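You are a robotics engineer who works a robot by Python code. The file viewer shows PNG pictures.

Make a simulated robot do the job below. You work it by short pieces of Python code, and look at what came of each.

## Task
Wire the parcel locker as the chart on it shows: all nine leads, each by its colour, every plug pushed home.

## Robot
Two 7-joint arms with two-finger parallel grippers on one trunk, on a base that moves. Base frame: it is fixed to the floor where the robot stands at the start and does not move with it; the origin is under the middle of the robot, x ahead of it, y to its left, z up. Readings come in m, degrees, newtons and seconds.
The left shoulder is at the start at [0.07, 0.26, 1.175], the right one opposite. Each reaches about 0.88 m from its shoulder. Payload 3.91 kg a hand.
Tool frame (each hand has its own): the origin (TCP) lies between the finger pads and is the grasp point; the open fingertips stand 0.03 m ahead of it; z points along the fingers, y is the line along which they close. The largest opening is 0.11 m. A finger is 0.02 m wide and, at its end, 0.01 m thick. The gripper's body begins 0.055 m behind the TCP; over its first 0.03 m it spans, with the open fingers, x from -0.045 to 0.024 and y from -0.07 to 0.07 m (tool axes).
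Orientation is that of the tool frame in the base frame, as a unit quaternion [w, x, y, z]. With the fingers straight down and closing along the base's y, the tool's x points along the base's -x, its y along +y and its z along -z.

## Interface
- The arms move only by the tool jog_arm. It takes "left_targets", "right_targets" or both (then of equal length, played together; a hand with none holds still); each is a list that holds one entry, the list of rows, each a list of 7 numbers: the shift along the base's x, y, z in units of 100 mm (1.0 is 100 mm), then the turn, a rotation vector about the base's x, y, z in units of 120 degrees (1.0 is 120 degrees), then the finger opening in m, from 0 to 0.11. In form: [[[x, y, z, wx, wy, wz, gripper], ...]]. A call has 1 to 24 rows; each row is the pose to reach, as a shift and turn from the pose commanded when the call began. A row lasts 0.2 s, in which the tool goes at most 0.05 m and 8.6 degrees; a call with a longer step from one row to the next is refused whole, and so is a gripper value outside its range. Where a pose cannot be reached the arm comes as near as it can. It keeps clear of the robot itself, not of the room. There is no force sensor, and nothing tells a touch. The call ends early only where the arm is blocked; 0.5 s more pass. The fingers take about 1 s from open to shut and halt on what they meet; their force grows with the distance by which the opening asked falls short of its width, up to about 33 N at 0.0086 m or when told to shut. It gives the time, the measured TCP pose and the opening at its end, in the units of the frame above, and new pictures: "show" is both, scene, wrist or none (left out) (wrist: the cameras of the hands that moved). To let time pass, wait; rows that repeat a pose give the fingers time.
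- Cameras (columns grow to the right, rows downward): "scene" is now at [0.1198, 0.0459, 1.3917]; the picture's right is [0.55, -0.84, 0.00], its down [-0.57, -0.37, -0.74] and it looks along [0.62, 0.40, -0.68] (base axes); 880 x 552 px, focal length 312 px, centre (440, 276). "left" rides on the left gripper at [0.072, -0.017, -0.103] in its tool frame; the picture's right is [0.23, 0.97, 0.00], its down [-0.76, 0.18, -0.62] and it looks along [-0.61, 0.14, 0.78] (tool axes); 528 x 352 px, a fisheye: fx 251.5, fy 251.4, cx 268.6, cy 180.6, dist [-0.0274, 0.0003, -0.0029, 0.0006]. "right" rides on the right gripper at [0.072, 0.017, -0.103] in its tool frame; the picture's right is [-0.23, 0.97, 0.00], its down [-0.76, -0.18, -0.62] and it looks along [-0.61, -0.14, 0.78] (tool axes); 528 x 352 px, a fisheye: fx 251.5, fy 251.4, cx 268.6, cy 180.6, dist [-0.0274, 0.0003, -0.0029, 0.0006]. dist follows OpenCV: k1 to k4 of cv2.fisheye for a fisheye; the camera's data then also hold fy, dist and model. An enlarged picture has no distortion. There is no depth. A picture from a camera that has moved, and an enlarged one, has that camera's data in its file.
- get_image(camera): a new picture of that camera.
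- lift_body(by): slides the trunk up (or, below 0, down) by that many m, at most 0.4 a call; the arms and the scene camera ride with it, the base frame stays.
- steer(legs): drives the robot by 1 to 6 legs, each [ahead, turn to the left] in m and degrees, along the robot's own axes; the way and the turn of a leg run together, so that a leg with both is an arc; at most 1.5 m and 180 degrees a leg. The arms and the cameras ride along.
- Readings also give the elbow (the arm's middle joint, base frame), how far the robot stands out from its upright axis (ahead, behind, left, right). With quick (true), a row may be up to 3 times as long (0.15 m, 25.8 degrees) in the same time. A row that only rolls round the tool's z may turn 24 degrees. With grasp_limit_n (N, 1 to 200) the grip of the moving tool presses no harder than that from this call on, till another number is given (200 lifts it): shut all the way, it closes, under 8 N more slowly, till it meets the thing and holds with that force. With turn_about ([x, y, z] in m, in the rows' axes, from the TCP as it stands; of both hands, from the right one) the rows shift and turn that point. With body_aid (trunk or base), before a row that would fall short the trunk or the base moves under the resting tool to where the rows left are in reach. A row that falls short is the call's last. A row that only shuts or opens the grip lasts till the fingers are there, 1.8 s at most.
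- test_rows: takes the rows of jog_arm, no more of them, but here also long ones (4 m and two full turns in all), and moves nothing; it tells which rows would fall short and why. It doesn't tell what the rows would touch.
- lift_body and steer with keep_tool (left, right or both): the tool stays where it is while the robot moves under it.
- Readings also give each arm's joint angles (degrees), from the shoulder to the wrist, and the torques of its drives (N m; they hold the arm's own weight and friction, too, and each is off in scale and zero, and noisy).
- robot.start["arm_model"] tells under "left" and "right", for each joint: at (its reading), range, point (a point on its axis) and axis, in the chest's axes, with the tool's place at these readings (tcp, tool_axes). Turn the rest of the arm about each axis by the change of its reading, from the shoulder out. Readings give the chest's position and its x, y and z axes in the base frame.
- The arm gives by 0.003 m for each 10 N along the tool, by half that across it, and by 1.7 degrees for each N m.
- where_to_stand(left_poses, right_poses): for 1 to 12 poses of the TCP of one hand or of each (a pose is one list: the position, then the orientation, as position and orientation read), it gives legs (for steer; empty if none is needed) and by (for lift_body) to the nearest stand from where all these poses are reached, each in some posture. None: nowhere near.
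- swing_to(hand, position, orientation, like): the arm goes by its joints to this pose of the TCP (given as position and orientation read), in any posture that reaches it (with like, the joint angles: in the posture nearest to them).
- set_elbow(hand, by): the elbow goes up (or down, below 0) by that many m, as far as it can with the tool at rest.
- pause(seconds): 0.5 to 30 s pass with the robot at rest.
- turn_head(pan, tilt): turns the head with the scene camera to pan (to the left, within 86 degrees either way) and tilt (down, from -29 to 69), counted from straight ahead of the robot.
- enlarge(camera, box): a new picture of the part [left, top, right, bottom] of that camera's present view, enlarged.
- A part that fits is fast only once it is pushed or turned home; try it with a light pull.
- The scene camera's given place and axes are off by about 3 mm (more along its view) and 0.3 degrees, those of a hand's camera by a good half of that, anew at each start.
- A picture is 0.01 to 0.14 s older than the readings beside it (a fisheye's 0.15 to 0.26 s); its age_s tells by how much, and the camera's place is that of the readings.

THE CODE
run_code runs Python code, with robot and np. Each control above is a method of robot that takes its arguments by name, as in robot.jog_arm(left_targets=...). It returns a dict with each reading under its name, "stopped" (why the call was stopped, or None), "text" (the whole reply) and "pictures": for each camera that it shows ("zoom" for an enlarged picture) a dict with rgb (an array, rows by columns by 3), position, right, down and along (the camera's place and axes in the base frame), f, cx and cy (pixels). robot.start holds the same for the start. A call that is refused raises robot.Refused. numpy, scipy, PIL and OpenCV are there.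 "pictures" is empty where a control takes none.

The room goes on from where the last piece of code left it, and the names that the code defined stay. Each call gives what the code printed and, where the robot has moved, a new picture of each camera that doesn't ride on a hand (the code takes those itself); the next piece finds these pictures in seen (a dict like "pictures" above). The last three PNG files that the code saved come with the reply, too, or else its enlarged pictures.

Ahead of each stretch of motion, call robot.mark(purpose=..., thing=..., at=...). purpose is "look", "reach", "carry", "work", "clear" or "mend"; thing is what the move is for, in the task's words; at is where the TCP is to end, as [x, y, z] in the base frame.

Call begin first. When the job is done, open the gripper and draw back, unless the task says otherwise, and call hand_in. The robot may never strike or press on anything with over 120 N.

Request:
begin()

```text
The code runs in /workdir/runs/start0.
time_s: 0.0
left_position: [0.3606, 0.4458, 1.2581]
left_orientation: [0.0, 0.001, 1.0, 0.0]
left_gripper_width: 0.1102
left_joint angles: [-0.1, 146.7, 14.1, 107.8, -76.2, 56.7, 122.9]
left_joint torques: [9.15, 8.31, 3.08, -8.07, 0.07, -0.03, -0.09]
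left_elbow: [0.0985, 0.4624, 1.4935]
right_position: [0.3152, 0.0284, 1.3455]
right_orientation: [0.0, 0.0, 1.0, 0.0]
right_gripper_width: 0.1101
right_joint angles: [168.3, -4.5, -110.3, 86.9, -61.3, 79.3, -171.3]
right_joint torques: [8.72, 10.15, 1.31, -8.66, 0.02, -0.01, -0.01]
right_elbow: [0.1545, -0.2004, 1.54]
trunk travel left (down, up): [-0.685, 0.255]
robot x, y, heading: [-0.0007, -0.002, 0.2]
stands out: [0.413, 0.284, 0.541, 0.323]
chest position: [0.0003, 0.001, 1.1755]
chest axes: [[1.0, 0.0, -0.0001], [0.0, 1.0, -0.0002], [0.0001, 0.0002, 1.0]]
head pan, tilt: [33.3, 42.5]
at 0 s; pictures: scene
```

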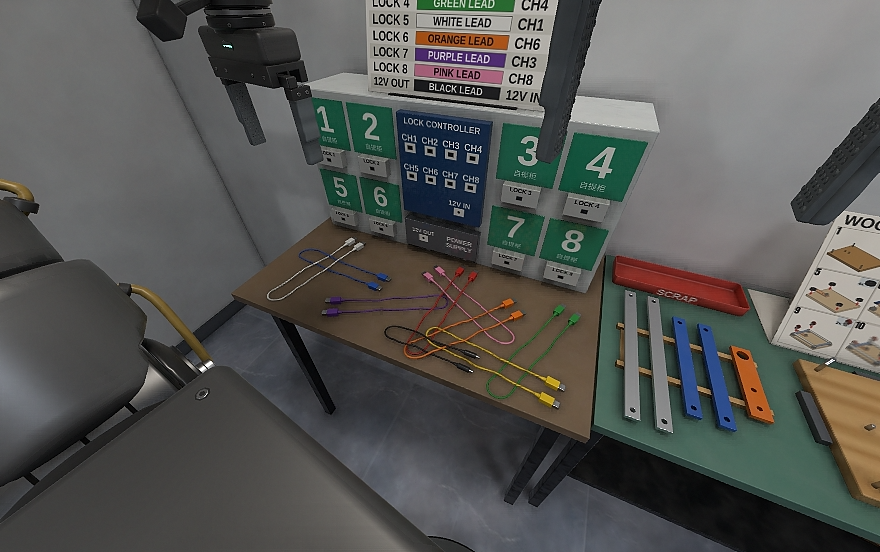

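```python
import json
print(robot.start.keys())
for k,v in robot.start.items():
    if k not in ('pictures','text'):
        print(k, v)
p=robot.start['pictures']['scene']
print({k:v for k,v in p.items() if k!='rgb'})
r=robot.enlarge(camera='scene', box=[300,60,660,300])
r=robot.enlarge(camera='scene', box=[240,220,600,440])
r=robot.enlarge(camera='scene', box=[350,0,570,130])
print(r['text'])
```

```text
dict_keys(['stopped', 'text', 'time_s', 'left_position', 'left_orientation', 'left_gripper_width', 'left_joint angles', 'left_joint torques', 'left_elbow', 'right_position', 'right_orientation', 'right_gripper_width', 'right_joint angles', 'right_joint torques', 'right_elbow', 'trunk travel left (down, up)', 'robot x, y, heading', 'stands out', 'chest position', 'chest axes', 'head pan, tilt', 'pictures', 'arm_model'])
stopped None
time_s 0.0
left_position [0.3606, 0.4458, 1.2581]
left_orientation [0.0, 0.001, 1.0, 0.0]
left_gripper_width 0.1102
left_joint angles [-0.1, 146.7, 14.1, 107.8, -76.2, 56.7, 122.9]
left_joint torques [9.15, 8.31, 3.08, -8.07, 0.07, -0.03, -0.09]
left_elbow [0.0985, 0.4624, 1.4935]
right_position [0.3152, 0.0284, 1.3455]
right_orientation [0.0, 0.0, 1.0, 0.0]
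right_gripper_width 0.1101
right_joint angles [168.3, -4.5, -110.3, 86.9, -61.3, 79.3, -171.3]
right_joint torques [8.72, 10.15, 1.31, -8.66, 0.02, -0.01, -0.01]
right_elbow [0.1545, -0.2004, 1.54]
trunk travel left (down, up) [-0.685, 0.255]
robot x, y, heading [-0.0007, -0.002, 0.2]
stands out [0.413, 0.284, 0.541, 0.323]
chest position [0.0003, 0.001, 1.1755]
chest axes [[1.0, 0.0, -0.0001], [0.0, 1.0, -0.0002], [0.0001, 0.0002, 1.0]]
head pan, tilt [33.3, 42.5]
arm_model {'left': {'at': [-0.12, 146.68, 14.06, 107.83, -76.18, 56.69, 122.9], 'range': [[-66.0, 170.0], [-23.0, 147.0], [-147.0, 147.0], [2.0, 144.0], [-84.0, 84.0], [-115.0, 115.0], [-172.0, 172.0]], 'point': [[0.0699, 0.1876, 0.0001], [0.0699, 0.2599, 0.0001], [0.0701, 0.3223, 0.095], [0.1006, 0.4614, 0.3204], [0.3241, 0.3919, 0.316], [0.3594, 0.4462, 0.2735], [0.3594, 0.4462, 0.2185]], 'axis': [[0.0, -1.0, -0.0002], [1.0, 0.0, -0.002], [-0.0016, -0.5492, -0.8357], [0.2418, 0.8107, -0.5332], [-0.2986, -0.4607, -0.8358], [-0.8387, 0.5445, -0.0005], [-0.0005, 0.0001, 1.0]], 'slides': [False, False, False, False, False, False, False], 'tcp': [0.3595, 0.4462, 0.0835], 'tool_axes': [[-1.0, 0.0016, -0.0005], [0.0016, 1.0, -0.0001], [0.0005, -0.0001, -1.0]]}, 'right': {'at': [168.34, -4.54, -110.32, 86.87, -61.26, 79.34, -171.35], 'range': [[-66.0, 170.0], [-23.0, 147.0], [-147.0, 147.0], [2.0, 144.0], [-84.0, 84.0], [-115.0, 115.0], [-172.0, 172.0]], 'point': [[0.0699, -0.188, 0.0], [0.0699, -0.2604, 0.0], [0.0927, -0.2514, 0.1109], [0.1562, -0.2015, 0.365], [0.2397, 0.017, 0.3748], [0.315, 0.0284, 0.3605], [0.315, 0.0284, 0.3055]], 'axis': [[0.0, -1.0, -0.0002], [0.9794, 0.0, -0.202], [0.2013, 0.079, 0.9763], [-0.924, 0.3461, 0.1625], [0.1833, 0.0278, 0.9827], [-0.1501, 0.9887, 0.0], [-0.0003, -0.0001, -1.0]],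 'slides': [False, False, False, False, False, False, False], 'tcp': [0.315, 0.0284, 0.1705], 'tool_axes': [[-1.0, 0.0004, 0.0003], [0.0004, 1.0, -0.0001], [-0.0003, -0.0001, -1.0]]}}
{'position': array([0.1198, 0.0459, 1.3917]), 'right': array([ 5.483e-01, -8.363e-01,  1.000e-04]), 'down': array([-0.5655, -0.3709, -0.7366]), 'along': array([ 0.6161,  0.4038, -0.6763]), 'f': 311.5, 'cx': 440.0, 'cy': 276.0, 'age_s': 0.044}
4.00 times; it has an f, cx and cy of its own
at 0 s; pictures: 002_zoom.png, 003_zoom.png, 004_zoom.png
```

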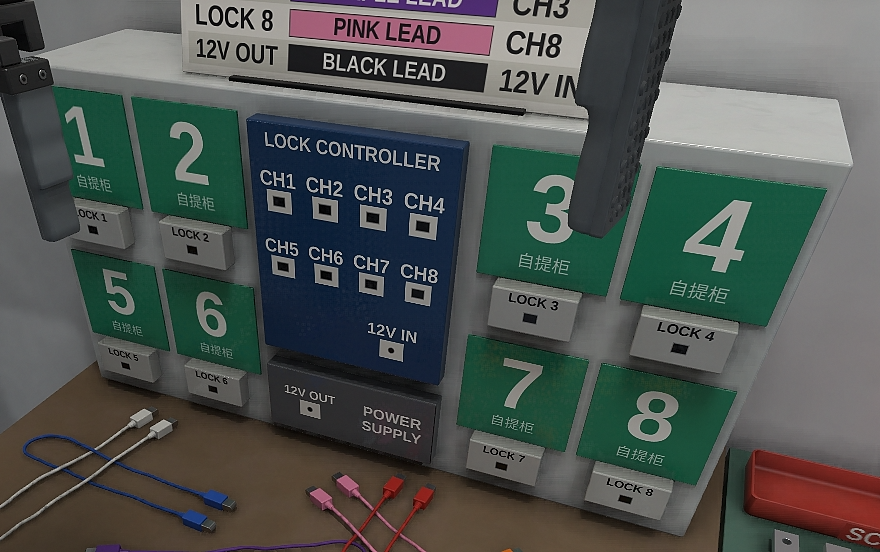

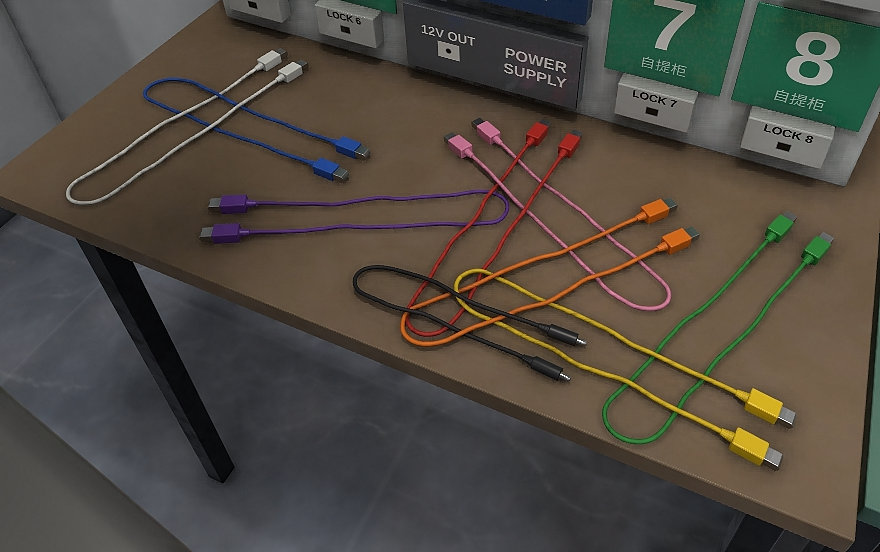

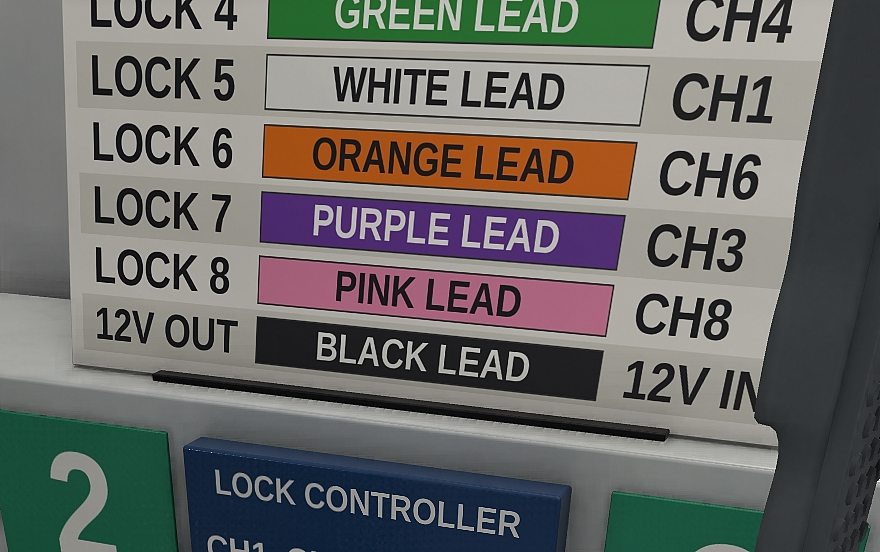

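```python
from PIL import Image
def save(p,name,scale=1):
    im=Image.fromarray(np.asarray(p['rgb']).astype(np.uint8))
    if scale!=1: im=im.resize((int(im.width*scale),int(im.height*scale)),Image.LANCZOS)
    im.save(name)
def meta(p): return {k:v for k,v in p.items() if k!='rgb'}
S0=robot.start['pictures']['scene']
rl=robot.get_image(camera='left'); rr=robot.get_image(camera='right')
L0=rl['pictures']['left']; R0=rr['pictures']['right']
print(meta(L0)); print(meta(R0))
save(L0,'l0.png',2); save(R0,'r0.png',2)
```

```text
{'position': array([0.2858, 0.4303, 1.3608]), 'right': array([-2.264e-01,  9.740e-01, -6.000e-04]), 'down': array([0.7617, 0.1774, 0.6232]), 'along': array([ 0.6071,  0.1406, -0.7821]), 'f': 251.5, 'cx': 268.6, 'cy': 180.6, 'fy': 251.4, 'dist': array([-0.0274,  0.0003, -0.0029,  0.0006]), 'model': 'fisheye', 'age_s': 0.233}
{'position': array([0.2433, 0.0462, 1.4468]), 'right': array([ 2.284e-01,  9.736e-01, -7.000e-04]), 'down': array([ 0.7612, -0.1781,  0.6236]), 'along': array([ 0.607 , -0.1429, -0.7817]), 'f': 251.5, 'cx': 268.6, 'cy': 180.6, 'fy': 251.4, 'dist': array([-0.0274,  0.0003, -0.0029,  0.0006]), 'model': 'fisheye', 'age_s': 0.18}
at 0 s; pictures: l0.png, r0.png
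```

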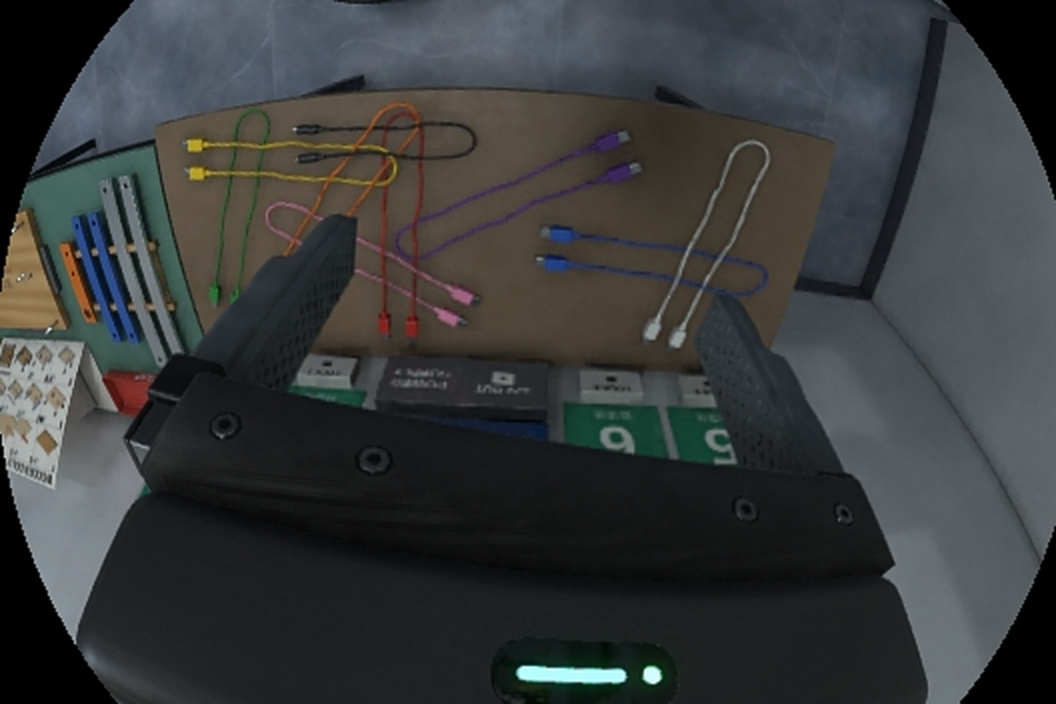

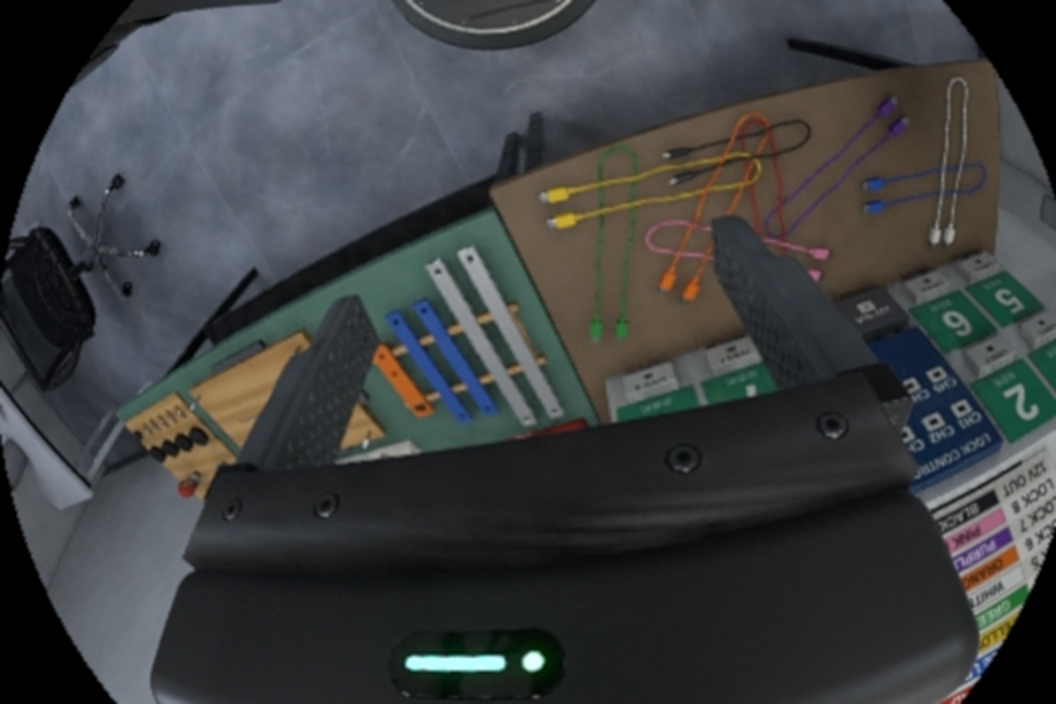

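```python
import cv2
from scipy.spatial.transform import Rotation as Rot
def ray(p,u,v):
    f=p['f']; fy=p.get('fy',f)
    x=(u-p['cx'])/f; y=(v-p['cy'])/fy
    if p.get('model')=='fisheye':
        td=np.hypot(x,y); k=p['dist']; t=td
        for _ in range(20):
            g=t*(1+k[0]*t**2+k[1]*t**4+k[2]*t**6+k[3]*t**8)-td
            dg=1+3*k[0]*t**2+5*k[1]*t**4+7*k[2]*t**6+9*k[3]*t**8
            t-=g/dg
        s=np.sin(t)/max(td,1e-9); c=np.array([x*s,y*s,np.cos(t)])
    else:
        c=np.array([x,y,1.0])
    d=c[0]*np.array(p['right'])+c[1]*np.array(p['down'])+c[2]*np.array(p['along'])
    return np.array(p['position'],float), d/np.linalg.norm(d)
def proj(p,X):
    X=np.asarray(X,float); d=X-np.array(p['position'])
    c=np.stack([d@np.array(p['right']),d@np.array(p['down']),d@np.array(p['along'])],-1)
    f=p['f']; fy=p.get('fy',f)
    if p.get('model')=='fisheye':
        r=np.hypot(c[...,0],c[...,1]); t=np.arctan2(r,c[...,2]); k=p['dist']
        td=t*(1+k[0]*t**2+k[1]*t**4+k[2]*t**6+k[3]*t**8)
        s=td/np.maximum(r,1e-9)
        return np.stack([p['cx']+f*c[...,0]*s,p['cy']+fy*c[...,1]*s],-1)
    return np.stack([p['cx']+f*c[...,0]/c[...,2],p['cy']+fy*c[...,1]/c[...,2]],-1)
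def tri(obs):
    A=np.zeros((3,3)); b=np.zeros(3); rs=[]
    for p,u,v in obs:
        o,d=ray(p,u,v); M=np.eye(3)-np.outer(d,d); A+=M; b+=M@o; rs.append((o,M))
    X=np.linalg.solve(A,b)
    return X,[float(np.linalg.norm(M@(X-o))) for o,M in rs]
def hit(p,u,v,n,c):
    o,d=ray(p,u,v); n=np.array(n,float); t=(c-o@n)/(d@n); return o+t*d
def onz(p,u,v,z): return hit(p,u,v,[0,0,1],z)
np.set_printoptions(precision=4,suppress=True,linewidth=150)
pts={'tbl near right':[(S0,586,441),(L0,155/2,125/2),(R0,490/2,185/2)],
'tbl near left':[(S0,233,294),(L0,836/2,143/2),(R0,993/2,60/2)],
'yellow near':[(S0,547,400),(L0,197/2,146/2),(R0,557/2,195/2)],
'purple near':[(S0,332,312),(L0,610/2,141/2),(R0,886/2,107/2)],
'blue':[(S0,383,277),(L0,555/2,263/2),(R0,877/2,207/2)],
'white':[(S0,359,246),(L0,652/2,328/2),(R0,936/2,236/2)],
'12vout':[(S0,423.5,238),(L0,503/2,379/2),(R0,866/2,308/2)],
'lock6':[(S0,382,228),(L0,611/2,378/2),(R0,930/2,284/2)],
'lock8':[(S0,555.5,277),(R0,644/2,375/2)],
'ch1':[(S0,410.5,148),(R0,960/2,408/2)],
}
for k,o in pts.items(): print(k,*tri(o))
```

```text
tbl near right [ 0.4398 -0.061   0.799 ] [0.004285923012833406, 0.00247535048260412, 0.004133888190821196]
tbl near left [0.2967 0.8126 0.8023] [0.0026800524708990654, 0.001489871539943966, 0.003363338133969153]
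yellow near [0.47   0.0232 0.8068] [0.00392341936835672, 0.00015378735189633107, 0.0038168146041109713]
purple near [0.3936 0.5364 0.8103] [0.004860629666034059, 0.0010714440638626738, 0.0054450533637595425]
blue [0.555  0.5147 0.8168] [0.0015623671621572026, 2.2596909731484556e-05, 0.001560778045482644]
white [0.6193 0.6648 0.8174] [0.002983087221733578, 0.0015754915211135259, 0.0032045738156305684]
12vout [0.7073 0.4829 0.8669] [0.004122587107364931, 0.0005601941122482627, 0.0038444602807882317]
lock6 [0.6796 0.6198 0.8663] [0.0012649432935992054, 0.0035019304872866827, 0.002800173315546562]
lock8 [0.7525 0.1053 0.8691] [0.012218878690157765, 0.012218878690157748]
ch1 [0.6995 0.5047 1.1182] [0.003651356940525506, 0.0036513569405253747]
at 0 s; pictures: none, as the robot has not moved
```

```python
def zoom(cam,cx,cy,w=None,h=None):
    W,H=(880,552) if cam=='scene' else (528,352)
    if w is None: w=W/6
    if h is None: h=w*H/W
    l=min(max(cx-w/2,0),W-w); t=min(max(cy-h/2,0),H-h)
    r=robot.enlarge(camera=cam, box=[l,t,l+w,t+h])
    return r['pictures']['zoom']
z1=zoom('scene',535,385,110); z2=zoom('scene',445,175,130); z3=zoom('scene',545,265,110)
print(meta(z1), z1['rgb'].shape)
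```

```text
{'position': array([0.1198, 0.0459, 1.3917]), 'right': array([ 0.5483, -0.8363,  0.0001]), 'down': array([-0.5655, -0.3709, -0.7366]), 'along': array([ 0.6161,  0.4038, -0.6763]), 'f': 2491.9, 'cx': -320.0, 'cy': -596.0, 'age_s': 0.044} (552, 880, 3)
at 0 s; pictures: 007_zoom.png, 008_zoom.png, 009_zoom.png
```

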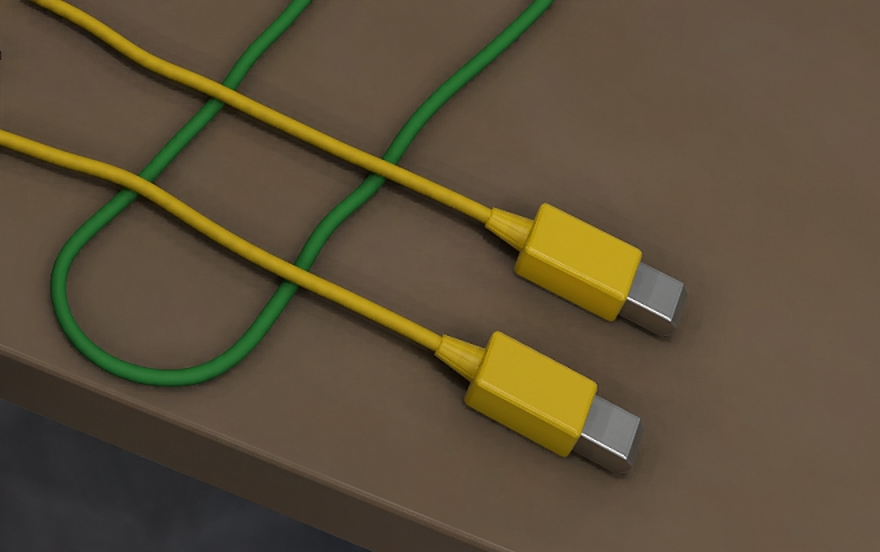

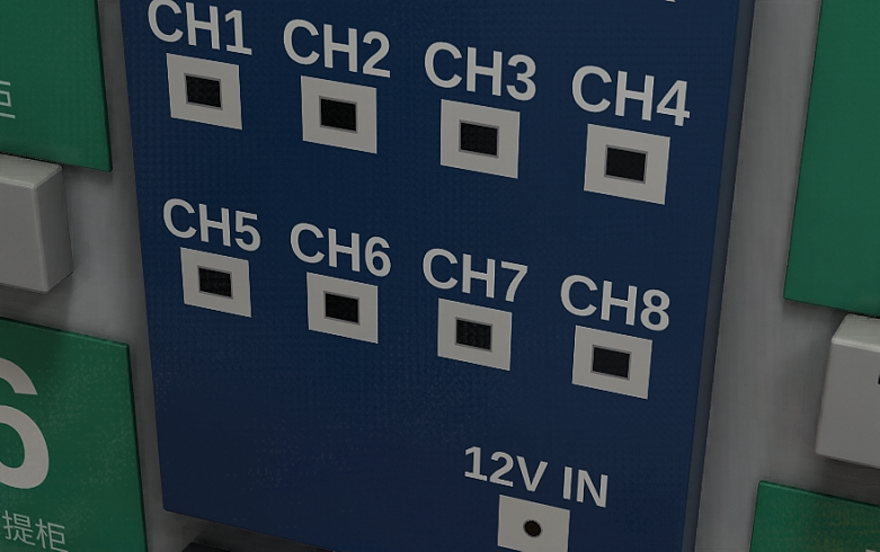

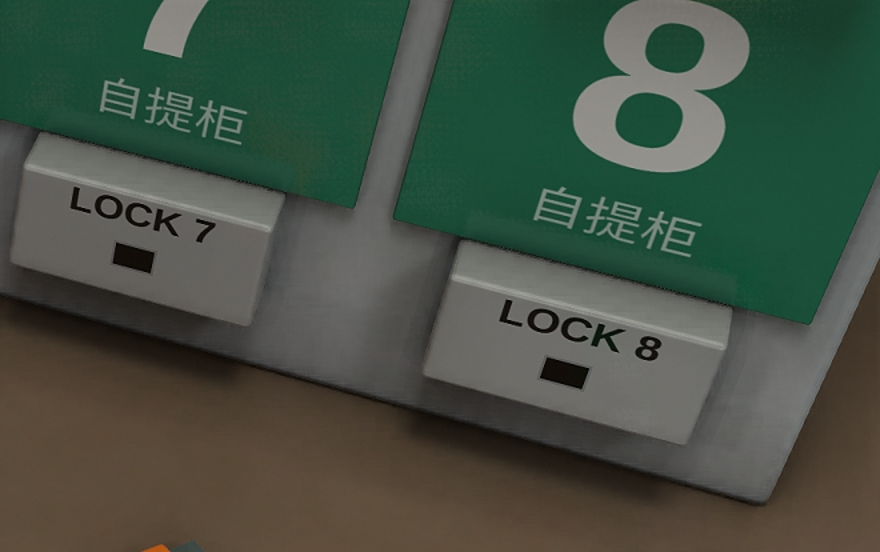

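```python
z1=zoom('scene',440,340,130); z2=zoom('scene',450,295,130); z3=zoom('scene',345,272,130)
```

```text
at 0 s; pictures: 010_zoom.png, 011_zoom.png, 012_zoom.png
```

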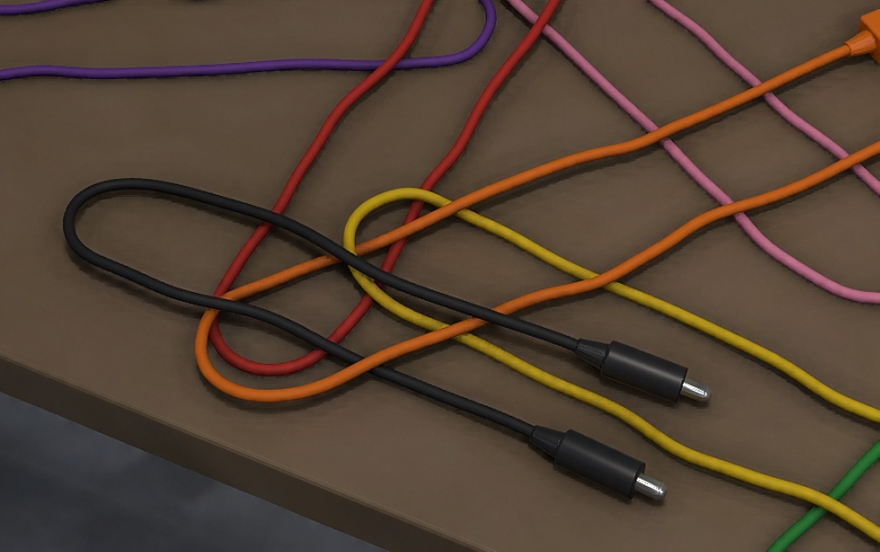

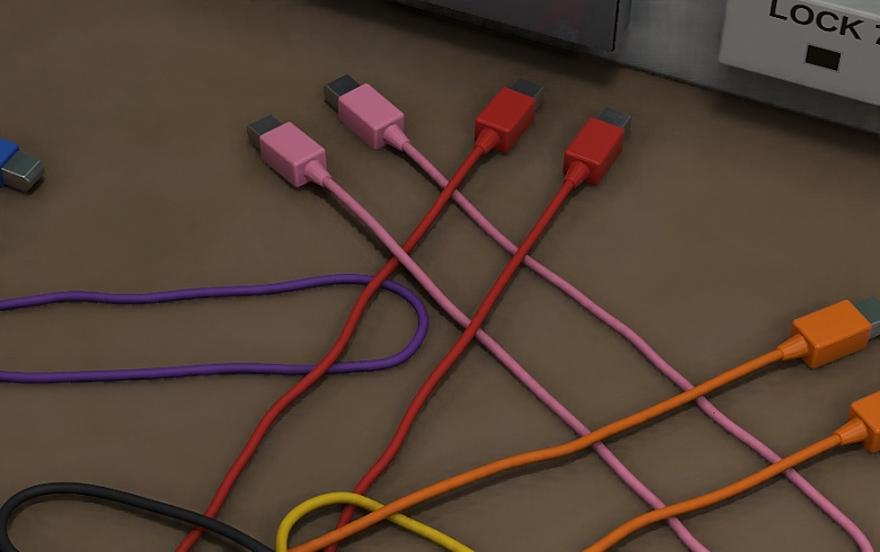

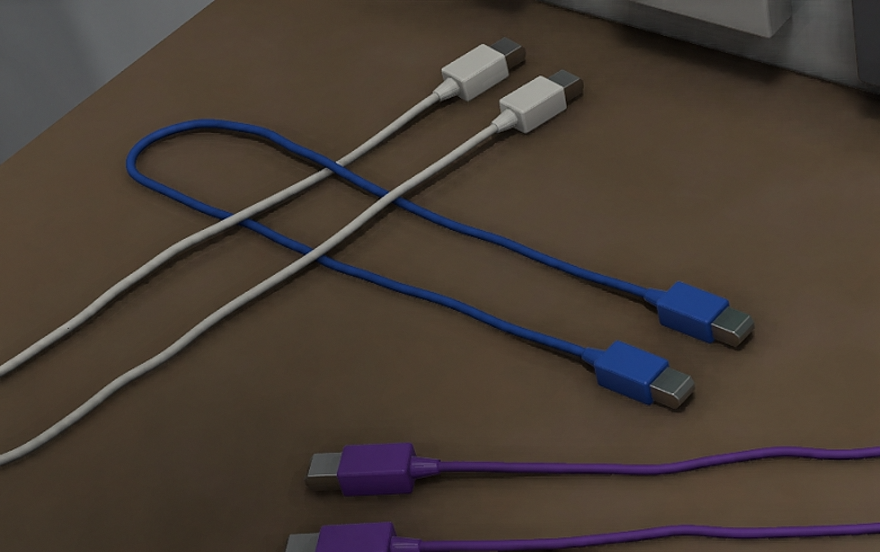

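```python
th=np.radians(9.3); nn=np.array([np.cos(th),np.sin(th),0]); uu=np.array([-np.sin(th),np.cos(th),0])
def nu(X): return np.array([X@nn,X@uu,X[2]])
for nm,(p,u,v) in {'wall a':(L0,930/2,20/2),'wall corner':(L0,860/2,287/2),'wall S':(S0,200,343),'wall S2':(S0,245,305),'leg L':(S0,330,413),'leg R':(S0,510,502),'base front':(R0,495/2,48/2),'chair':(R0,155/2,248/2)}.items():
    X=onz(p,u,v,0); print(nm,X,nu(X))
z=zoom('right',485,290,90)
```

```text
wall a [-0.2667  1.5627  0.    ] [-0.0106  1.5852  0.    ]
wall corner [0.7419 1.736  0.    ] [1.0127 1.5933 0.    ]
wall S [0.2399 1.6602 0.    ] [0.505  1.5997 0.    ]
wall S2 [0.5312 1.7138 0.    ] [0.8012 1.6055 0.    ]
leg L [0.3616 0.7916 0.    ] [0.4847 0.7228 0.    ]
leg R [ 0.498  -0.0153  0.    ] [ 0.489  -0.0956  0.    ]
base front [ 0.2759 -0.0807  0.    ] [ 0.2593 -0.1242  0.    ]
chair [ 0.4712 -1.5494 -0.    ] [ 0.2146 -1.6052 -0.    ]
at 0 s; pictures: 013_zoom.png
```

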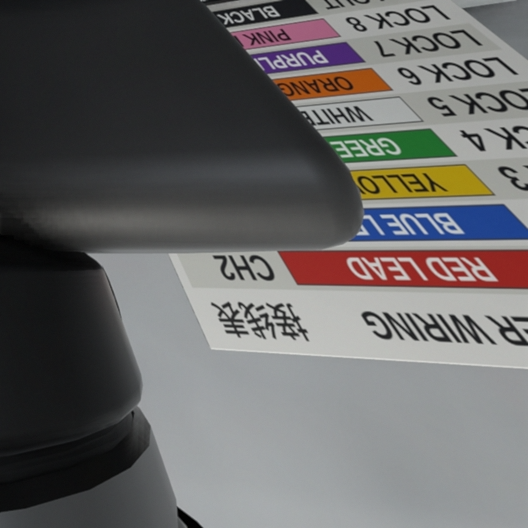

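```python
ZA=robot.enlarge(camera='scene', box=[240,220,600,440])['pictures']['zoom']
ZB=robot.enlarge(camera='scene', box=[300,60,660,300])['pictures']['zoom']
pl={'white1':((256,68),(285,52)),'white2':((279,78),(306,63)),'blue1':((334,142),(368,154)),'blue2':((313,165),(347,177)),
'purple1':((248,204),(209,204)),'purple2':((241,233),(201,234)),'pink1':((470,154),(447,136)),'pink2':((497,138),(475,121)),
'red1':((531,142),(545,120)),'red2':((563,153),(577,130)),'orange1':((642,215),(675,203)),'orange2':((665,245),(697,232)),
'green1':((773,238),(791,216)),'green2':((810,261),(829,236)),'yellow1':((748,399),(794,418)),'yellow2':((732,438),(779,461)),
'black1':((548,330),(585,343)),'black2':((531,363),(569,378))}
rough={}
for k,(a,b) in pl.items():
    A=nu(onz(ZA,*a,0.808)); B=nu(onz(ZA,*b,0.808)); d=B-A
    rough[k]=(A+d/np.linalg.norm(d)*0.014,np.degrees(np.arctan2(d[1],d[0])))
    print(k,rough[k],np.linalg.norm(d))
sk={'L1':(93,230),'L2':(192,250),'L3':(531,319),'L4':(679,349),'L5':(121,366),'L6':(213,389),'L7':(501,466),'L8':(625,499),'OUT':(310,409),'IN':(391,350),
'C1':(279,201),'C2':(324,209),'C3':(373,217),'C4':(422,226),'C5':(283,266),'C6':(326,275),'C7':(371,284),'C8':(418,293)}
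rs={}
for k,a in sk.items():
    rs[k]=nu(hit(ZB,*a,nn,0.772)); print(k,rs[k])
```

```text
white1 (array([0.7304, 0.6085, 0.808 ]), np.float64(-16.978859848229426)) 0.04586221529703751
white2 (array([0.725 , 0.5693, 0.808 ]), np.float64(-18.013122838876857)) 0.042231680180349035
blue1 (array([0.6378, 0.4322, 0.808 ]), np.float64(-91.93239612258454)) 0.04554375692322883
blue2 (array([0.5966, 0.433 , 0.808 ]), np.float64(-91.05116949963586)) 0.04410724904685936
purple1 (array([0.5143, 0.489 , 0.808 ]), np.float64(113.9552210691595)) 0.04071055907163161
purple2 (array([0.4785, 0.4706, 0.808 ]), np.float64(115.84782919251151)) 0.03987297008900294
pink1 (array([0.6888, 0.3093, 0.808 ]), np.float64(65.77602674925883)) 0.04037281562722954
pink2 (array([0.7257, 0.2922, 0.808 ]), np.float64(64.64480108969401)) 0.039191079099696796
red1 (array([0.7432, 0.2413, 0.808 ]), np.float64(-1.2174392212330138)) 0.04231278822018963
red2 (array([0.7408, 0.2016, 0.808 ]), np.float64(-2.092443837715082)) 0.04322870756204387
orange1 (array([0.6824, 0.0868, 0.808 ]), np.float64(-41.572143341789385)) 0.040645368959091294
orange2 (array([0.653 , 0.0554, 0.808 ]), np.float64(-40.32376099350802)) 0.0389635610359811
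green1 (array([ 0.7084, -0.0362,  0.808 ]), np.float64(-18.119409399444233)) 0.039701125190636156
green2 (array([ 0.6931, -0.0736,  0.808 ]), np.float64(-18.373316756609956)) 0.04290704392647971
yellow1 (array([ 0.5072, -0.0539,  0.808 ]), np.float64(-92.79590362840831)) 0.037246440041784505
yellow2 (array([ 0.467 , -0.0481,  0.808 ]), np.float64(-96.10377646039875)) 0.03727855655223367
black1 (array([0.5035, 0.1216, 0.808 ]), np.float64(-88.83800055169438)) 0.03458207185893895
black2 (array([0.4659, 0.1233, 0.808 ]), np.float64(-90.39931491167383)) 0.03478295996834812
L1 [0.772  0.6447 1.0493]
L2 [0.772  0.506  1.0493]
L3 [0.772  0.1188 1.0489]
L4 [ 0.772  -0.0177  1.0488]
L5 [0.772  0.6538 0.859 ]
L6 [0.772  0.5062 0.8618]
L7 [0.772  0.1209 0.862 ]
L8 [ 0.772  -0.0172  0.8622]
OUT [0.772  0.3645 0.871 ]
IN [0.772  0.2615 0.9797]
C1 [0.772  0.3896 1.1212]
C2 [0.772  0.3391 1.1209]
C3 [0.772  0.2864 1.1213]
C4 [0.772  0.236  1.1207]
C5 [0.772  0.3898 1.0521]
C6 [0.772  0.3385 1.0517]
C7 [0.772  0.2869 1.0518]
C8 [0.772  0.2352 1.0522]
at 0 s; pictures: 014_zoom.png, 015_zoom.png
```

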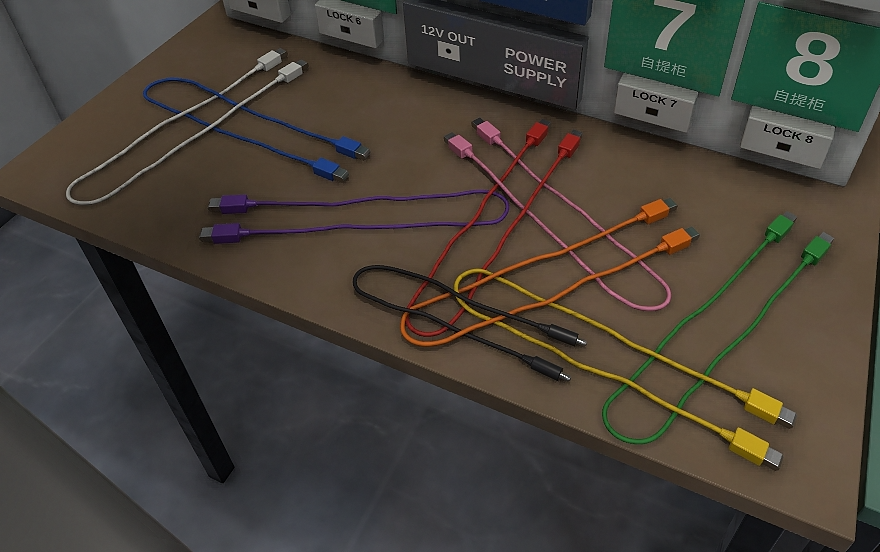

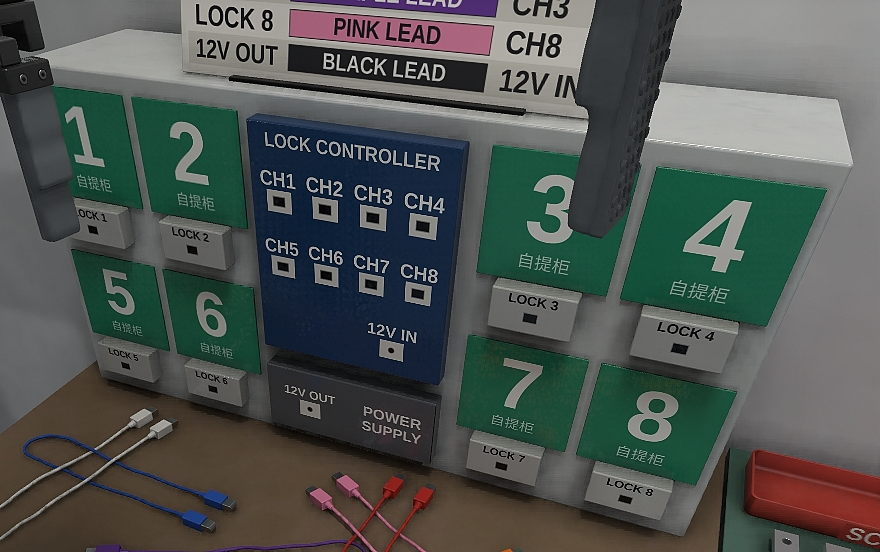

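```python
AM=robot.start['arm_model']
def rodr(a,t):
    K=np.array([[0,-a[2],a[1]],[a[2],0,-a[0]],[-a[1],a[0],0]]); return np.eye(3)+np.sin(t)*K+(1-np.cos(t))*K@K
class Arm:
    def __init__(s,m):
        s.q0=np.radians(m['at']); s.lim=np.radians(m['range']); s.p=np.array(m['point']); s.a=np.array(m['axis']); s.a/=np.linalg.norm(s.a,axis=1)[:,None]
        s.tcp=np.array(m['tcp']); s.R0=Rot.from_matrix(np.array(m['tool_axes']).T).as_matrix()
    def fk(s,q,full=False):
        R=np.eye(3); t=np.zeros(3); P=[];A=[]
        for i in range(7):
            P.append(R@s.p[i]+t); A.append(R@s.a[i])
            Ri=rodr(s.a[i],q[i]-s.q0[i]); ti=s.p[i]-Ri@s.p[i]
            t=R@ti+t; R=R@Ri
        x=R@s.tcp+t; Rt=R@s.R0
        if full: return x,Rt,np.array(P),np.array(A)
        return x,Rt
    def ik(s,x,R,q,it=60,margin=np.radians(4),center=0.0):
        q=np.array(q,float); lo=s.lim[:,0]+margin; hi=s.lim[:,1]-margin
        for _ in range(it):
            xc,Rc,P,A=s.fk(q,True)
            e=np.r_[x-xc,0.3*Rot.from_matrix(R@Rc.T).as_rotvec()]
            if np.linalg.norm(e)<2e-4: break
            J=np.vstack([np.cross(A,xc-P).T,0.3*A.T])
            free=np.ones(7,bool)
            for _k in range(3):
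                Jf=J*free; dq=Jf.T@np.linalg.solve(Jf@Jf.T+1e-4*np.eye(6),e)
                bad=((q<=lo)&(dq<0))|((q>=hi)&(dq>0))
                if not bad.any(): break
                free&=~bad
            m=np.abs(dq).max()
            if m>0.4: dq*=0.4/m
            q=np.clip(q+dq,lo,hi)
        return q,np.linalg.norm(e)
ARM={h:Arm(AM[h]) for h in ('left','right')}
for h in ARM:
    x,R,P,A=ARM[h].fk(np.zeros(7),True); print(h,x,'\n',R,'\n',np.c_[P,A])
    x,R,P,A=ARM[h].fk(np.radians([0,0,0,90,0,0,0]),True); print(h,x,'\n',R)
```

```text
left [ 0.0699  0.26   -0.8778] 
 [[-1.      0.     -0.    ]
 [ 0.      1.      0.0002]
 [ 0.      0.0002 -1.    ]] 
 [[ 0.0699  0.1876  0.0001  0.     -1.     -0.0002]
 [ 0.0699  0.2599  0.0001  1.     -0.      0.0001]
 [ 0.0699  0.2599 -0.1135 -0.     -0.0001  1.    ]
 [ 0.1009  0.26   -0.3783 -0.0001 -1.     -0.0002]
 [ 0.0699  0.26   -0.6103  1.     -0.     -0.    ]
 [ 0.0699  0.26   -0.6878 -0.     -1.     -0.0002]
 [ 0.0699  0.26   -0.7428  0.     -0.0002  1.    ]]
left [ 0.6004  0.2599 -0.4093] 
 [[-0.      0.0001  1.    ]
 [ 0.0001  1.     -0.0001]
 [-1.      0.0001 -0.    ]]
right [ 0.0701 -0.2601 -0.878 ] 
 [[-1.      0.0002  0.    ]
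 [ 0.0002  1.      0.0002]
 [-0.      0.0002 -1.    ]] 
 [[ 0.0699 -0.188   0.      0.     -1.     -0.0002]
 [ 0.0699 -0.2604 -0.     -1.     -0.     -0.0001]
 [ 0.07   -0.2603 -0.1136  0.0002  0.0002 -1.    ]
 [ 0.1011 -0.2602 -0.3784 -0.     -1.     -0.0002]
 [ 0.0701 -0.2602 -0.6105 -1.      0.0001 -0.0001]
 [ 0.07   -0.2601 -0.688  -0.0001 -1.     -0.0002]
 [ 0.07   -0.2601 -0.743   0.      0.0002 -1.    ]]
right [ 0.6006 -0.2602 -0.4094] 
 [[ 0.      0.      1.    ]
 [ 0.0004  1.     -0.    ]
 [-1.      0.0004  0.    ]]
at 0 s; pictures: none, as the robot has not moved
```

```python
import time
def Rz(a): 
    a=np.radians(a); return np.array([[np.cos(a),-np.sin(a),0],[np.sin(a),np.cos(a),0],[0,0,1]])
def Rtool(yaw,p):
    p=np.radians(p); z=np.array([np.sin(p),0,-np.cos(p)]); y=np.array([0,1.,0]); x=np.cross(y,z)
    return Rz(yaw)@np.c_[x,y,z]
rng=np.random.default_rng(0)
def best_ik(h,x,R,n=6):
    a=ARM[h]; best=None
    seeds=[[30,20,0,70,0,-40,0],[20,60,-40,80,0,-30,0],[40,90,-60,90,-40,0,40],[20,30,40,80,30,-30,-40],[10,100,-30,90,-60,30,90],[60,10,-60,60,40,0,-60]]
    for s in seeds[:n]:
        q,e=a.ik(x,R,np.radians(s),it=40)
        if e<1e-3:
            m=np.degrees(np.min(np.minimum(q-a.lim[:,0],a.lim[:,1]-q)))
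            if best is None or m>best[0]: best=(m,np.degrees(q))
    return best
t=time.time()
for (rn,ru,cz) in [(0.08,0.31,1.175),(0.08,0.31,1.30)]:
    print('stand',rn,ru,cz)
    for k,(c,yaw) in list(rough.items())[::2]+[(k,(v-[0.015,0,0],0)) for k,v in rs.items() if k in('L1','L2','L5','L6','OUT','C1','C4','C8','IN')]:
        R=Rtool(yaw,40); x=c-0.022*R[:,2]-np.array([rn,ru,cz])
        s=''
        for h in ARM:
            b=best_ik(h,x,R)
            s+=f' | {h} '+('none' if b is None else f'{b[0]:.0f} {np.round(b[1]).astype(int)}')
        print(k,s)
print(time.time()-t)
```

```text
stand 0.08 0.31 1.175
white1  | left 33 [ 50  46 -55  95 -51 -35  91] | right none
blue1  | left 10 [ 59  31 -58  81 -74   3  36] | right none
purple1  | left none | right 16 [ 64  -4 -75  72 -68  -2  42]
pink1  | left none | right 22 [ 56  17 -58  81 -62 -22  62]
red1  | left 15 [ 45  -8 -55  71  -1 -80  55] | right 29 [ 37   6 -41  88 -16 -83  58]
orange1  | left 9 [ 62 -14 -73  58 -43 -44  83] | right 6 [  46   23  -70   98   34 -109   65]
green1  | left none | right 31 [ 22  16  -1 102 -44 -84  63]
yellow1  | left none | right none
black1  | left 22 [ 57  -1 -73  90 -62 -26  68] | right none
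L1  | left 6 [ 98  46 -81  97 -78 -23 136] | right none
L2  | left 12 [ 112   28 -104   99  -70  -19  160] | right none
L5  | left 21 [ 57  45 -53  93 -63 -44 110] | right none
L6  | left 25 [ 30   2 -15  99   5 -88   9] | right none
OUT  | left 23 [ 41   0 -31  88 -32 -89  63] | right 15 [ 84  -8 -95  64 -68 -41 156]
IN  | left 11 [  57  -12  -52   79   36 -100   17] | right 11 [  51   -2  -41   93   24 -104   18]
C1  | left 6 [ 118   10 -101   86  -76  -11  166] | right 7 [ 117  -15 -101   57  -77   -6  162]
C4  | left 7 [ 117  -14 -101   58  -77   -7  163] | right 6 [ 118    9 -101   85  -76  -11  166]
C8  | left 7 [108 -13 -98  62 -77 -18 164] | right 4 [107  11 -95  88 -80 -22 166]
stand 0.08 0.31 1.3
white1  | left 56 [ 41  41 -61  80 -28 -29  73] | right none
blue1  | left 23 [ 53  26 -67  62 -61   7  21] | right none
purple1  | left none | right 14 [ 53  -9 -74  49 -63  -4  18]
pink1  | left none | right 37 [ 49  14 -65  65 -45 -16  45]
red1  | left 14 [ 55  -9 -85  47 -25 -54 105] | right 35 [ 50  12 -77  70 -25 -59  99]
orange1  | left none | right 26 [ 34  14 -68  77  58 -87  44]
green1  | left none | right 57 [ 40  41 -63  86 -26 -58 103]
yellow1  | left none | right none
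black1  | left 21 [ 42  -2 -71  73 -49 -27  41] | right none
L1  | left 17 [ 38  -5  26 101 -30 -98   4] | right none
L2  | left 18 [ 35   1 -13 102   3 -97  10] | right none
L5  | left 49 [ 46  42 -59  82 -35 -41  90] | right none
L6  | left 48 [ 43  25 -52  83 -36 -59  86] | right none
OUT  | left 34 [ 57  11 -74  73 -42 -61 112] | right 17 [ 62  -6 -81  55 -41 -58 116]
IN  | left 16 [ 48  -7 -48  75 -12 -85  60] | right 24 [ 41   1 -35  87 -25 -87  60]
C1  | left 9 [  50   -1  -36   97   20 -106   16] | right 8 [102 -13 -99  62 -75 -23 164]
C4  | left 8 [  59  -15  -52   74   37 -100   17] | right 9 [  50   -1  -37   96   20 -106   17]
C8  | left 11 [ 92 -12 -96  62 -73 -34 160] | right 17 [ 44   1 -40  94  25 -98  15]
8.174226522445679
at 0 s; pictures: none, as the robot has not moved
```

```python
def rv(R):
    c=(np.trace(R)-1)/2; c=min(1,max(-1,c)); t=np.arccos(c)
    v=np.array([R[2,1]-R[1,2],R[0,2]-R[2,0],R[1,0]-R[0,1]])
    if t<1e-7: return v/2
    if t>3.1: return Rot.from_matrix(R).as_rotvec()
    return v*t/(2*np.sin(t))
def ikc(h,x,R,q,it=60,gain=0.15):
    a=ARM[h]; q=np.array(q,float); lo=a.lim[:,0]; hi=a.lim[:,1]; mid=(lo+hi)/2; hw=(hi-lo)/2
    for i in range(it):
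        xc,Rc,P,A=a.fk(q,True)
        e=np.r_[x-xc,0.3*rv(R@Rc.T)]
        J=np.vstack([np.cross(A,xc-P).T,0.3*A.T])
        m1=np.maximum(q-lo,0.01); m2=np.maximum(hi-q,0.01)
        W=1/(1+0.02/m1**2+0.02/m2**2)
        Jp=(W[:,None]*J.T)@np.linalg.inv((J*W)@J.T+1e-5*np.eye(6))
        g=1/m1**2-1/m2**2
        nv=np.linalg.svd(J)[2][-1]
        H=(2/m1**3+2/m2**3)
        s=(nv@g)/(nv@(H*nv)); s=np.clip(s,-gain,gain) if i<it-5 else 0
        dq=Jp@e+nv*s
        m=np.abs(dq).max()
        if m>0.35: dq*=0.35/m
        q=np.clip(q+dq,lo+0.012,hi-0.012)
        if np.linalg.norm(e)<1e-4 and abs(s)<2e-3: break
    return q,np.linalg.norm(e),np.degrees(np.min(np.minimum(q-lo,hi-q)))
def bik(h,x,R):
    best=None
    for s in ([40,20,-40,80,-20,-60,50],[40,50,-60,80,-40,-20,30]):
        q,e,m=ikc(h,x,R,np.radians(s),it=35)
        if e<1e-3 and (best is None or m>best[0]): best=(m,np.degrees(q))
    return best
def evalstand(rn,ru,hd,cz,items,p=42,verbose=True):
    out={}
    for k,(c,yaw) in items:
        R=Rtool(yaw,p); x=Rz(-hd)@(c-0.022*R[:,2]-np.array([rn,ru,cz])); R=Rz(-hd)@R
        s=''
        for h in ARM:
            sh=np.array([0.07,0.26 if h=='left' else -0.26,0])
            b=bik(h,x,R) if np.linalg.norm(x-0.135*R[:,2]-sh)<0.745 else None
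            out[k,h]=b
            s+=f' | {h} '+('-' if b is None else f'{b[0]:.0f} {np.round(b[1]).astype(int)}')
        if verbose: print(k,s)
    return out
items=list(rough.items())[::2]+[(k,(v-[0.015,0,0],0)) for k,v in rs.items() if k not in('C2','C3','C6','C7')]
t=time.time()
for st in [(0,0,-9.3,1.33),(0.03,0.31,0,1.33)]:
    print('stand',st); evalstand(*st,items)
print(time.time()-t)
```

```text
stand (0, 0, -9.3, 1.33)
white1  | left - | right -
blue1  | left - | right -
purple1  | left 9 [  71   30 -134   53  -75   -2 -113] | right -
pink1  | left 31 [ 38  19 -48  55  15 -84  91] | right -
red1  | left 52 [ 33  29 -41  66 -16 -42  63] | right -
orange1  | left 53 [ 42  30 -62  70 -27 -21  58] | right -
green1  | left 31 [ 43   8 -61  57 -11 -44  63] | right -
yellow1  | left 47 [ 51  25 -85  78 -37  -2  43] | right -
black1  | left 48 [ 46  47 -81  88 -36   5  37] | right -
L1  | left 36 [ 79  63 -87  38 -41  12  79] | right -
L2  | left 37 [ 67  66 -66  71 -47 -16  93] | right -
L3  | left 28 [ 39   7 -15  89  -6 -87  29] | right -
L4  | left 25 [ 50   2 -35  76 -14 -84  54] | right 9 [ 69 -14 -55  43 -37 -59  82]
L5  | left - | right -
L6  | left 46 [ 42  50 -46  48 -29 -11  69] | right -
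L7  | left 42 [ 40  19 -45  68 -14 -56  65] | right -
L8  | left 27 [ 49   4 -58  51  -9 -56  72] | right -
OUT  | left 54 [ 36  43 -39  68 -30 -35  73] | right -
IN  | left 41 [ 32  18   2  85 -40 -71  47] | right -
C1  | left 28 [ 90  61 -88  87 -56 -23 117] | right -
C4  | left 23 [ 97  44 -99  92 -61 -29 141] | right -
C5  | left 34 [ 72  60 -73  84 -50 -28 109] | right -
C8  | left 28 [ 35   6   7  94  -6 -87   7] | right -
stand (0.03, 0.31, 0, 1.33)
white1  | left 55 [ 41  32 -54  61 -25 -22  60] | right -
blue1  | left 40 [  65   17 -106   42  -34   37   34] | right -
purple1  | left - | right 6 [  65  -17 -129   34  -20   39   53]
pink1  | left - | right 30 [ 59   7 -88  41 -31   8  51]
red1  | left - | right 26 [ 45   3 -65  50  -5 -49  70]
orange1  | left - | right 36 [ 39  13 -64  65  11 -79  85]
green1  | left - | right 50 [ 30  27 -42  70  -7 -53  65]
yellow1  | left - | right 3 [  24   25  -47   84    2 -112  124]
black1  | left 19 [ 51  -4 -88  57 -37  -7  44] | right -
L1  | left 31 [ 78  44 -80  85 -53 -33 116] | right -
L2  | left 25 [ 38   2 -10  89 -18 -85  28] | right -
L3  | left - | right 25 [ 38   2 -11  89 -18 -85  28]
L4  | left - | right 31 [ 78  43 -81  85 -53 -34 117]
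L5  | left 54 [ 40  31 -43  65 -27 -38  65] | right -
L6  | left 41 [ 41  18 -48  67 -19 -52  65] | right -
L7  | left - | right 41 [ 41  18 -49  67 -18 -52  65]
L8  | left - | right 53 [ 40  30 -43  66 -27 -40  66]
OUT  | left 27 [ 48   4 -60  58 -13 -57  71] | right 10 [ 56 -13 -71  34 -14 -50  82]
IN  | left 16 [ 57  -7 -56  57 -24 -69  79] | right 26 [ 48   3 -45  72 -24 -73  68]
C1  | left 20 [ 49  -3 -29  86   6 -94  23] | right 8 [ 65 -15 -40  59 -37 -84  79]
C4  | left 9 [ 63 -14 -39  61 -35 -85  76] | right 19 [ 49  -4 -29  85   6 -93  24]
C5  | left 23 [ 45   0 -29  82 -17 -85  46] | right 11 [ 62 -12 -50  56 -32 -76  82]
C8  | left 12 [ 61 -11 -49  57 -32 -76  81] | right 23 [ 46   0 -30  82 -17 -85  47]
1.4061200618743896
at 0 s; pictures: none, as the robot has not moved
```

```python
items2=[it for it in items if it[0] in ('white1','blue1','purple1','pink1','green1','yellow1','black1','L1','L4','L5','L8','C1','C4')]
def evL(rn,ru,hd,cz,items,p=42,h='left'):
    o=[]
    for k,(c,yaw) in items:
        R=Rtool(yaw,p); x=Rz(-hd)@(c-0.022*R[:,2]-np.array([rn,ru,cz])); R=Rz(-hd)@R
        sh=np.array([0.07,0.26 if h=='left' else -0.26,0])
        b=bik(h,x,R) if np.linalg.norm(x-0.135*R[:,2]-sh)<0.745 else None
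        o.append(0 if b is None else int(b[0]))
    return o
print([k for k,_ in items2])
t=time.time()
for cz in (1.25,1.33):
  for rn in (0.0,0.06,0.1):
    for ru in (0.0,0.1):
        for hd in (-9.3,0,10):
            print(cz,rn,ru,hd,evL(rn,ru,hd,cz,items2))
print(time.time()-t)
```

```text
['white1', 'blue1', 'purple1', 'pink1', 'green1', 'yellow1', 'black1', 'L1', 'L4', 'L5', 'L8', 'C1', 'C4']
1.25 0.0 0.0 -9.3 [0, 17, 5, 17, 34, 44, 43, 34, 21, 14, 29, 23, 20]
1.25 0.0 0.0 0 [0, 0, 0, 23, 23, 39, 42, 36, 13, 0, 16, 26, 22]
1.25 0.0 0.0 10 [0, 0, 2, 19, 6, 24, 41, 0, 1, 0, 0, 28, 24]
1.25 0.0 0.1 -9.3 [49, 33, 4, 13, 21, 37, 44, 30, 13, 48, 15, 21, 15]
1.25 0.0 0.1 0 [35, 18, 0, 21, 5, 24, 43, 32, 1, 34, 0, 24, 19]
1.25 0.0 0.1 10 [0, 0, 0, 0, 0, 9, 36, 35, 0, 0, 0, 25, 21]
1.25 0.06 0.0 -9.3 [44, 30, 5, 9, 37, 40, 32, 29, 11, 44, 31, 20, 13]
1.25 0.06 0.0 0 [32, 19, 0, 13, 27, 42, 39, 32, 14, 32, 21, 24, 19]
1.25 0.06 0.0 10 [0, 0, 0, 20, 15, 30, 41, 37, 6, 0, 8, 27, 22]
1.25 0.06 0.1 -9.3 [56, 39, 5, 4, 25, 39, 33, 28, 15, 51, 20, 19, 3]
1.25 0.06 0.1 0 [51, 38, 0, 10, 13, 28, 41, 31, 4, 46, 7, 22, 10]
1.25 0.06 0.1 10 [43, 24, 0, 17, 0, 15, 41, 33, 0, 42, 0, 24, 18]
1.25 0.1 0.0 -9.3 [56, 37, 4, 5, 38, 34, 25, 29, 6, 54, 30, 18, 5]
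1.25 0.1 0.0 0 [47, 30, 0, 8, 29, 42, 32, 31, 12, 48, 23, 23, 11]
1.25 0.1 0.0 10 [32, 18, 0, 14, 19, 32, 40, 34, 8, 32, 12, 26, 19]
1.25 0.1 0.1 -9.3 [61, 39, 5, 0, 26, 39, 27, 27, 10, 55, 21, 14, 0]
1.25 0.1 0.1 0 [53, 38, 0, 4, 16, 29, 34, 30, 5, 48, 10, 19, 2]
1.25 0.1 0.1 10 [49, 35, 0, 10, 3, 18, 42, 32, 0, 45, 0, 23, 11]
1.33 0.0 0.0 -9.3 [0, 0, 9, 30, 31, 47, 48, 36, 25, 0, 27, 28, 23]
1.33 0.0 0.0 0 [0, 0, 10, 29, 16, 34, 45, 29, 16, 0, 8, 29, 24]
1.33 0.0 0.0 10 [0, 0, 18, 0, 0, 19, 42, 0, 1, 0, 0, 30, 26]
1.33 0.0 0.1 -9.3 [28, 22, 6, 27, 14, 33, 48, 37, 16, 32, 0, 25, 19]
1.33 0.0 0.1 0 [0, 0, 2, 0, 0, 19, 45, 37, 1, 0, 0, 26, 20]
1.33 0.0 0.1 10 [0, 0, 14, 0, 0, 1, 31, 36, 0, 0, 0, 27, 17]
1.33 0.06 0.0 -9.3 [12, 25, 9, 21, 35, 48, 45, 39, 21, 26, 32, 25, 17]
1.33 0.06 0.0 0 [0, 0, 4, 26, 25, 39, 46, 39, 17, 0, 20, 28, 22]
1.33 0.06 0.0 10 [0, 0, 7, 23, 10, 26, 43, 38, 8, 0, 3, 29, 24]
1.33 0.06 0.1 -9.3 [52, 43, 7, 17, 21, 36, 46, 38, 17, 56, 17, 22, 10]
1.33 0.06 0.1 0 [40, 29, 0, 23, 7, 25, 46, 37, 7, 44, 0, 24, 16]
1.33 0.06 0.1 10 [17, 0, 0, 9, 0, 11, 38, 37, 0, 24, 0, 26, 19]
1.33 0.1 0.0 -9.3 [37, 35, 8, 17, 37, 47, 38, 42, 16, 43, 34, 23, 8]
1.33 0.1 0.0 0 [25, 22, 1, 20, 27, 41, 45, 38, 19, 31, 23, 27, 15]
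1.33 0.1 0.0 10 [0, 0, 3, 27, 16, 30, 44, 39, 9, 0, 10, 29, 22]
1.33 0.1 0.1 -9.3 [63, 45, 7, 11, 24, 37, 40, 41, 19, 61, 20, 19, 6]
1.33 0.1 0.1 0 [54, 41, 0, 16, 12, 27, 47, 37, 8, 55, 7, 23, 11]
1.33 0.1 0.1 10 [39, 25, 0, 18, 0, 15, 41, 37, 0, 44, 0, 25, 17]
15.110905408859253
at 0 s; pictures: none, as the robot has not moved
```

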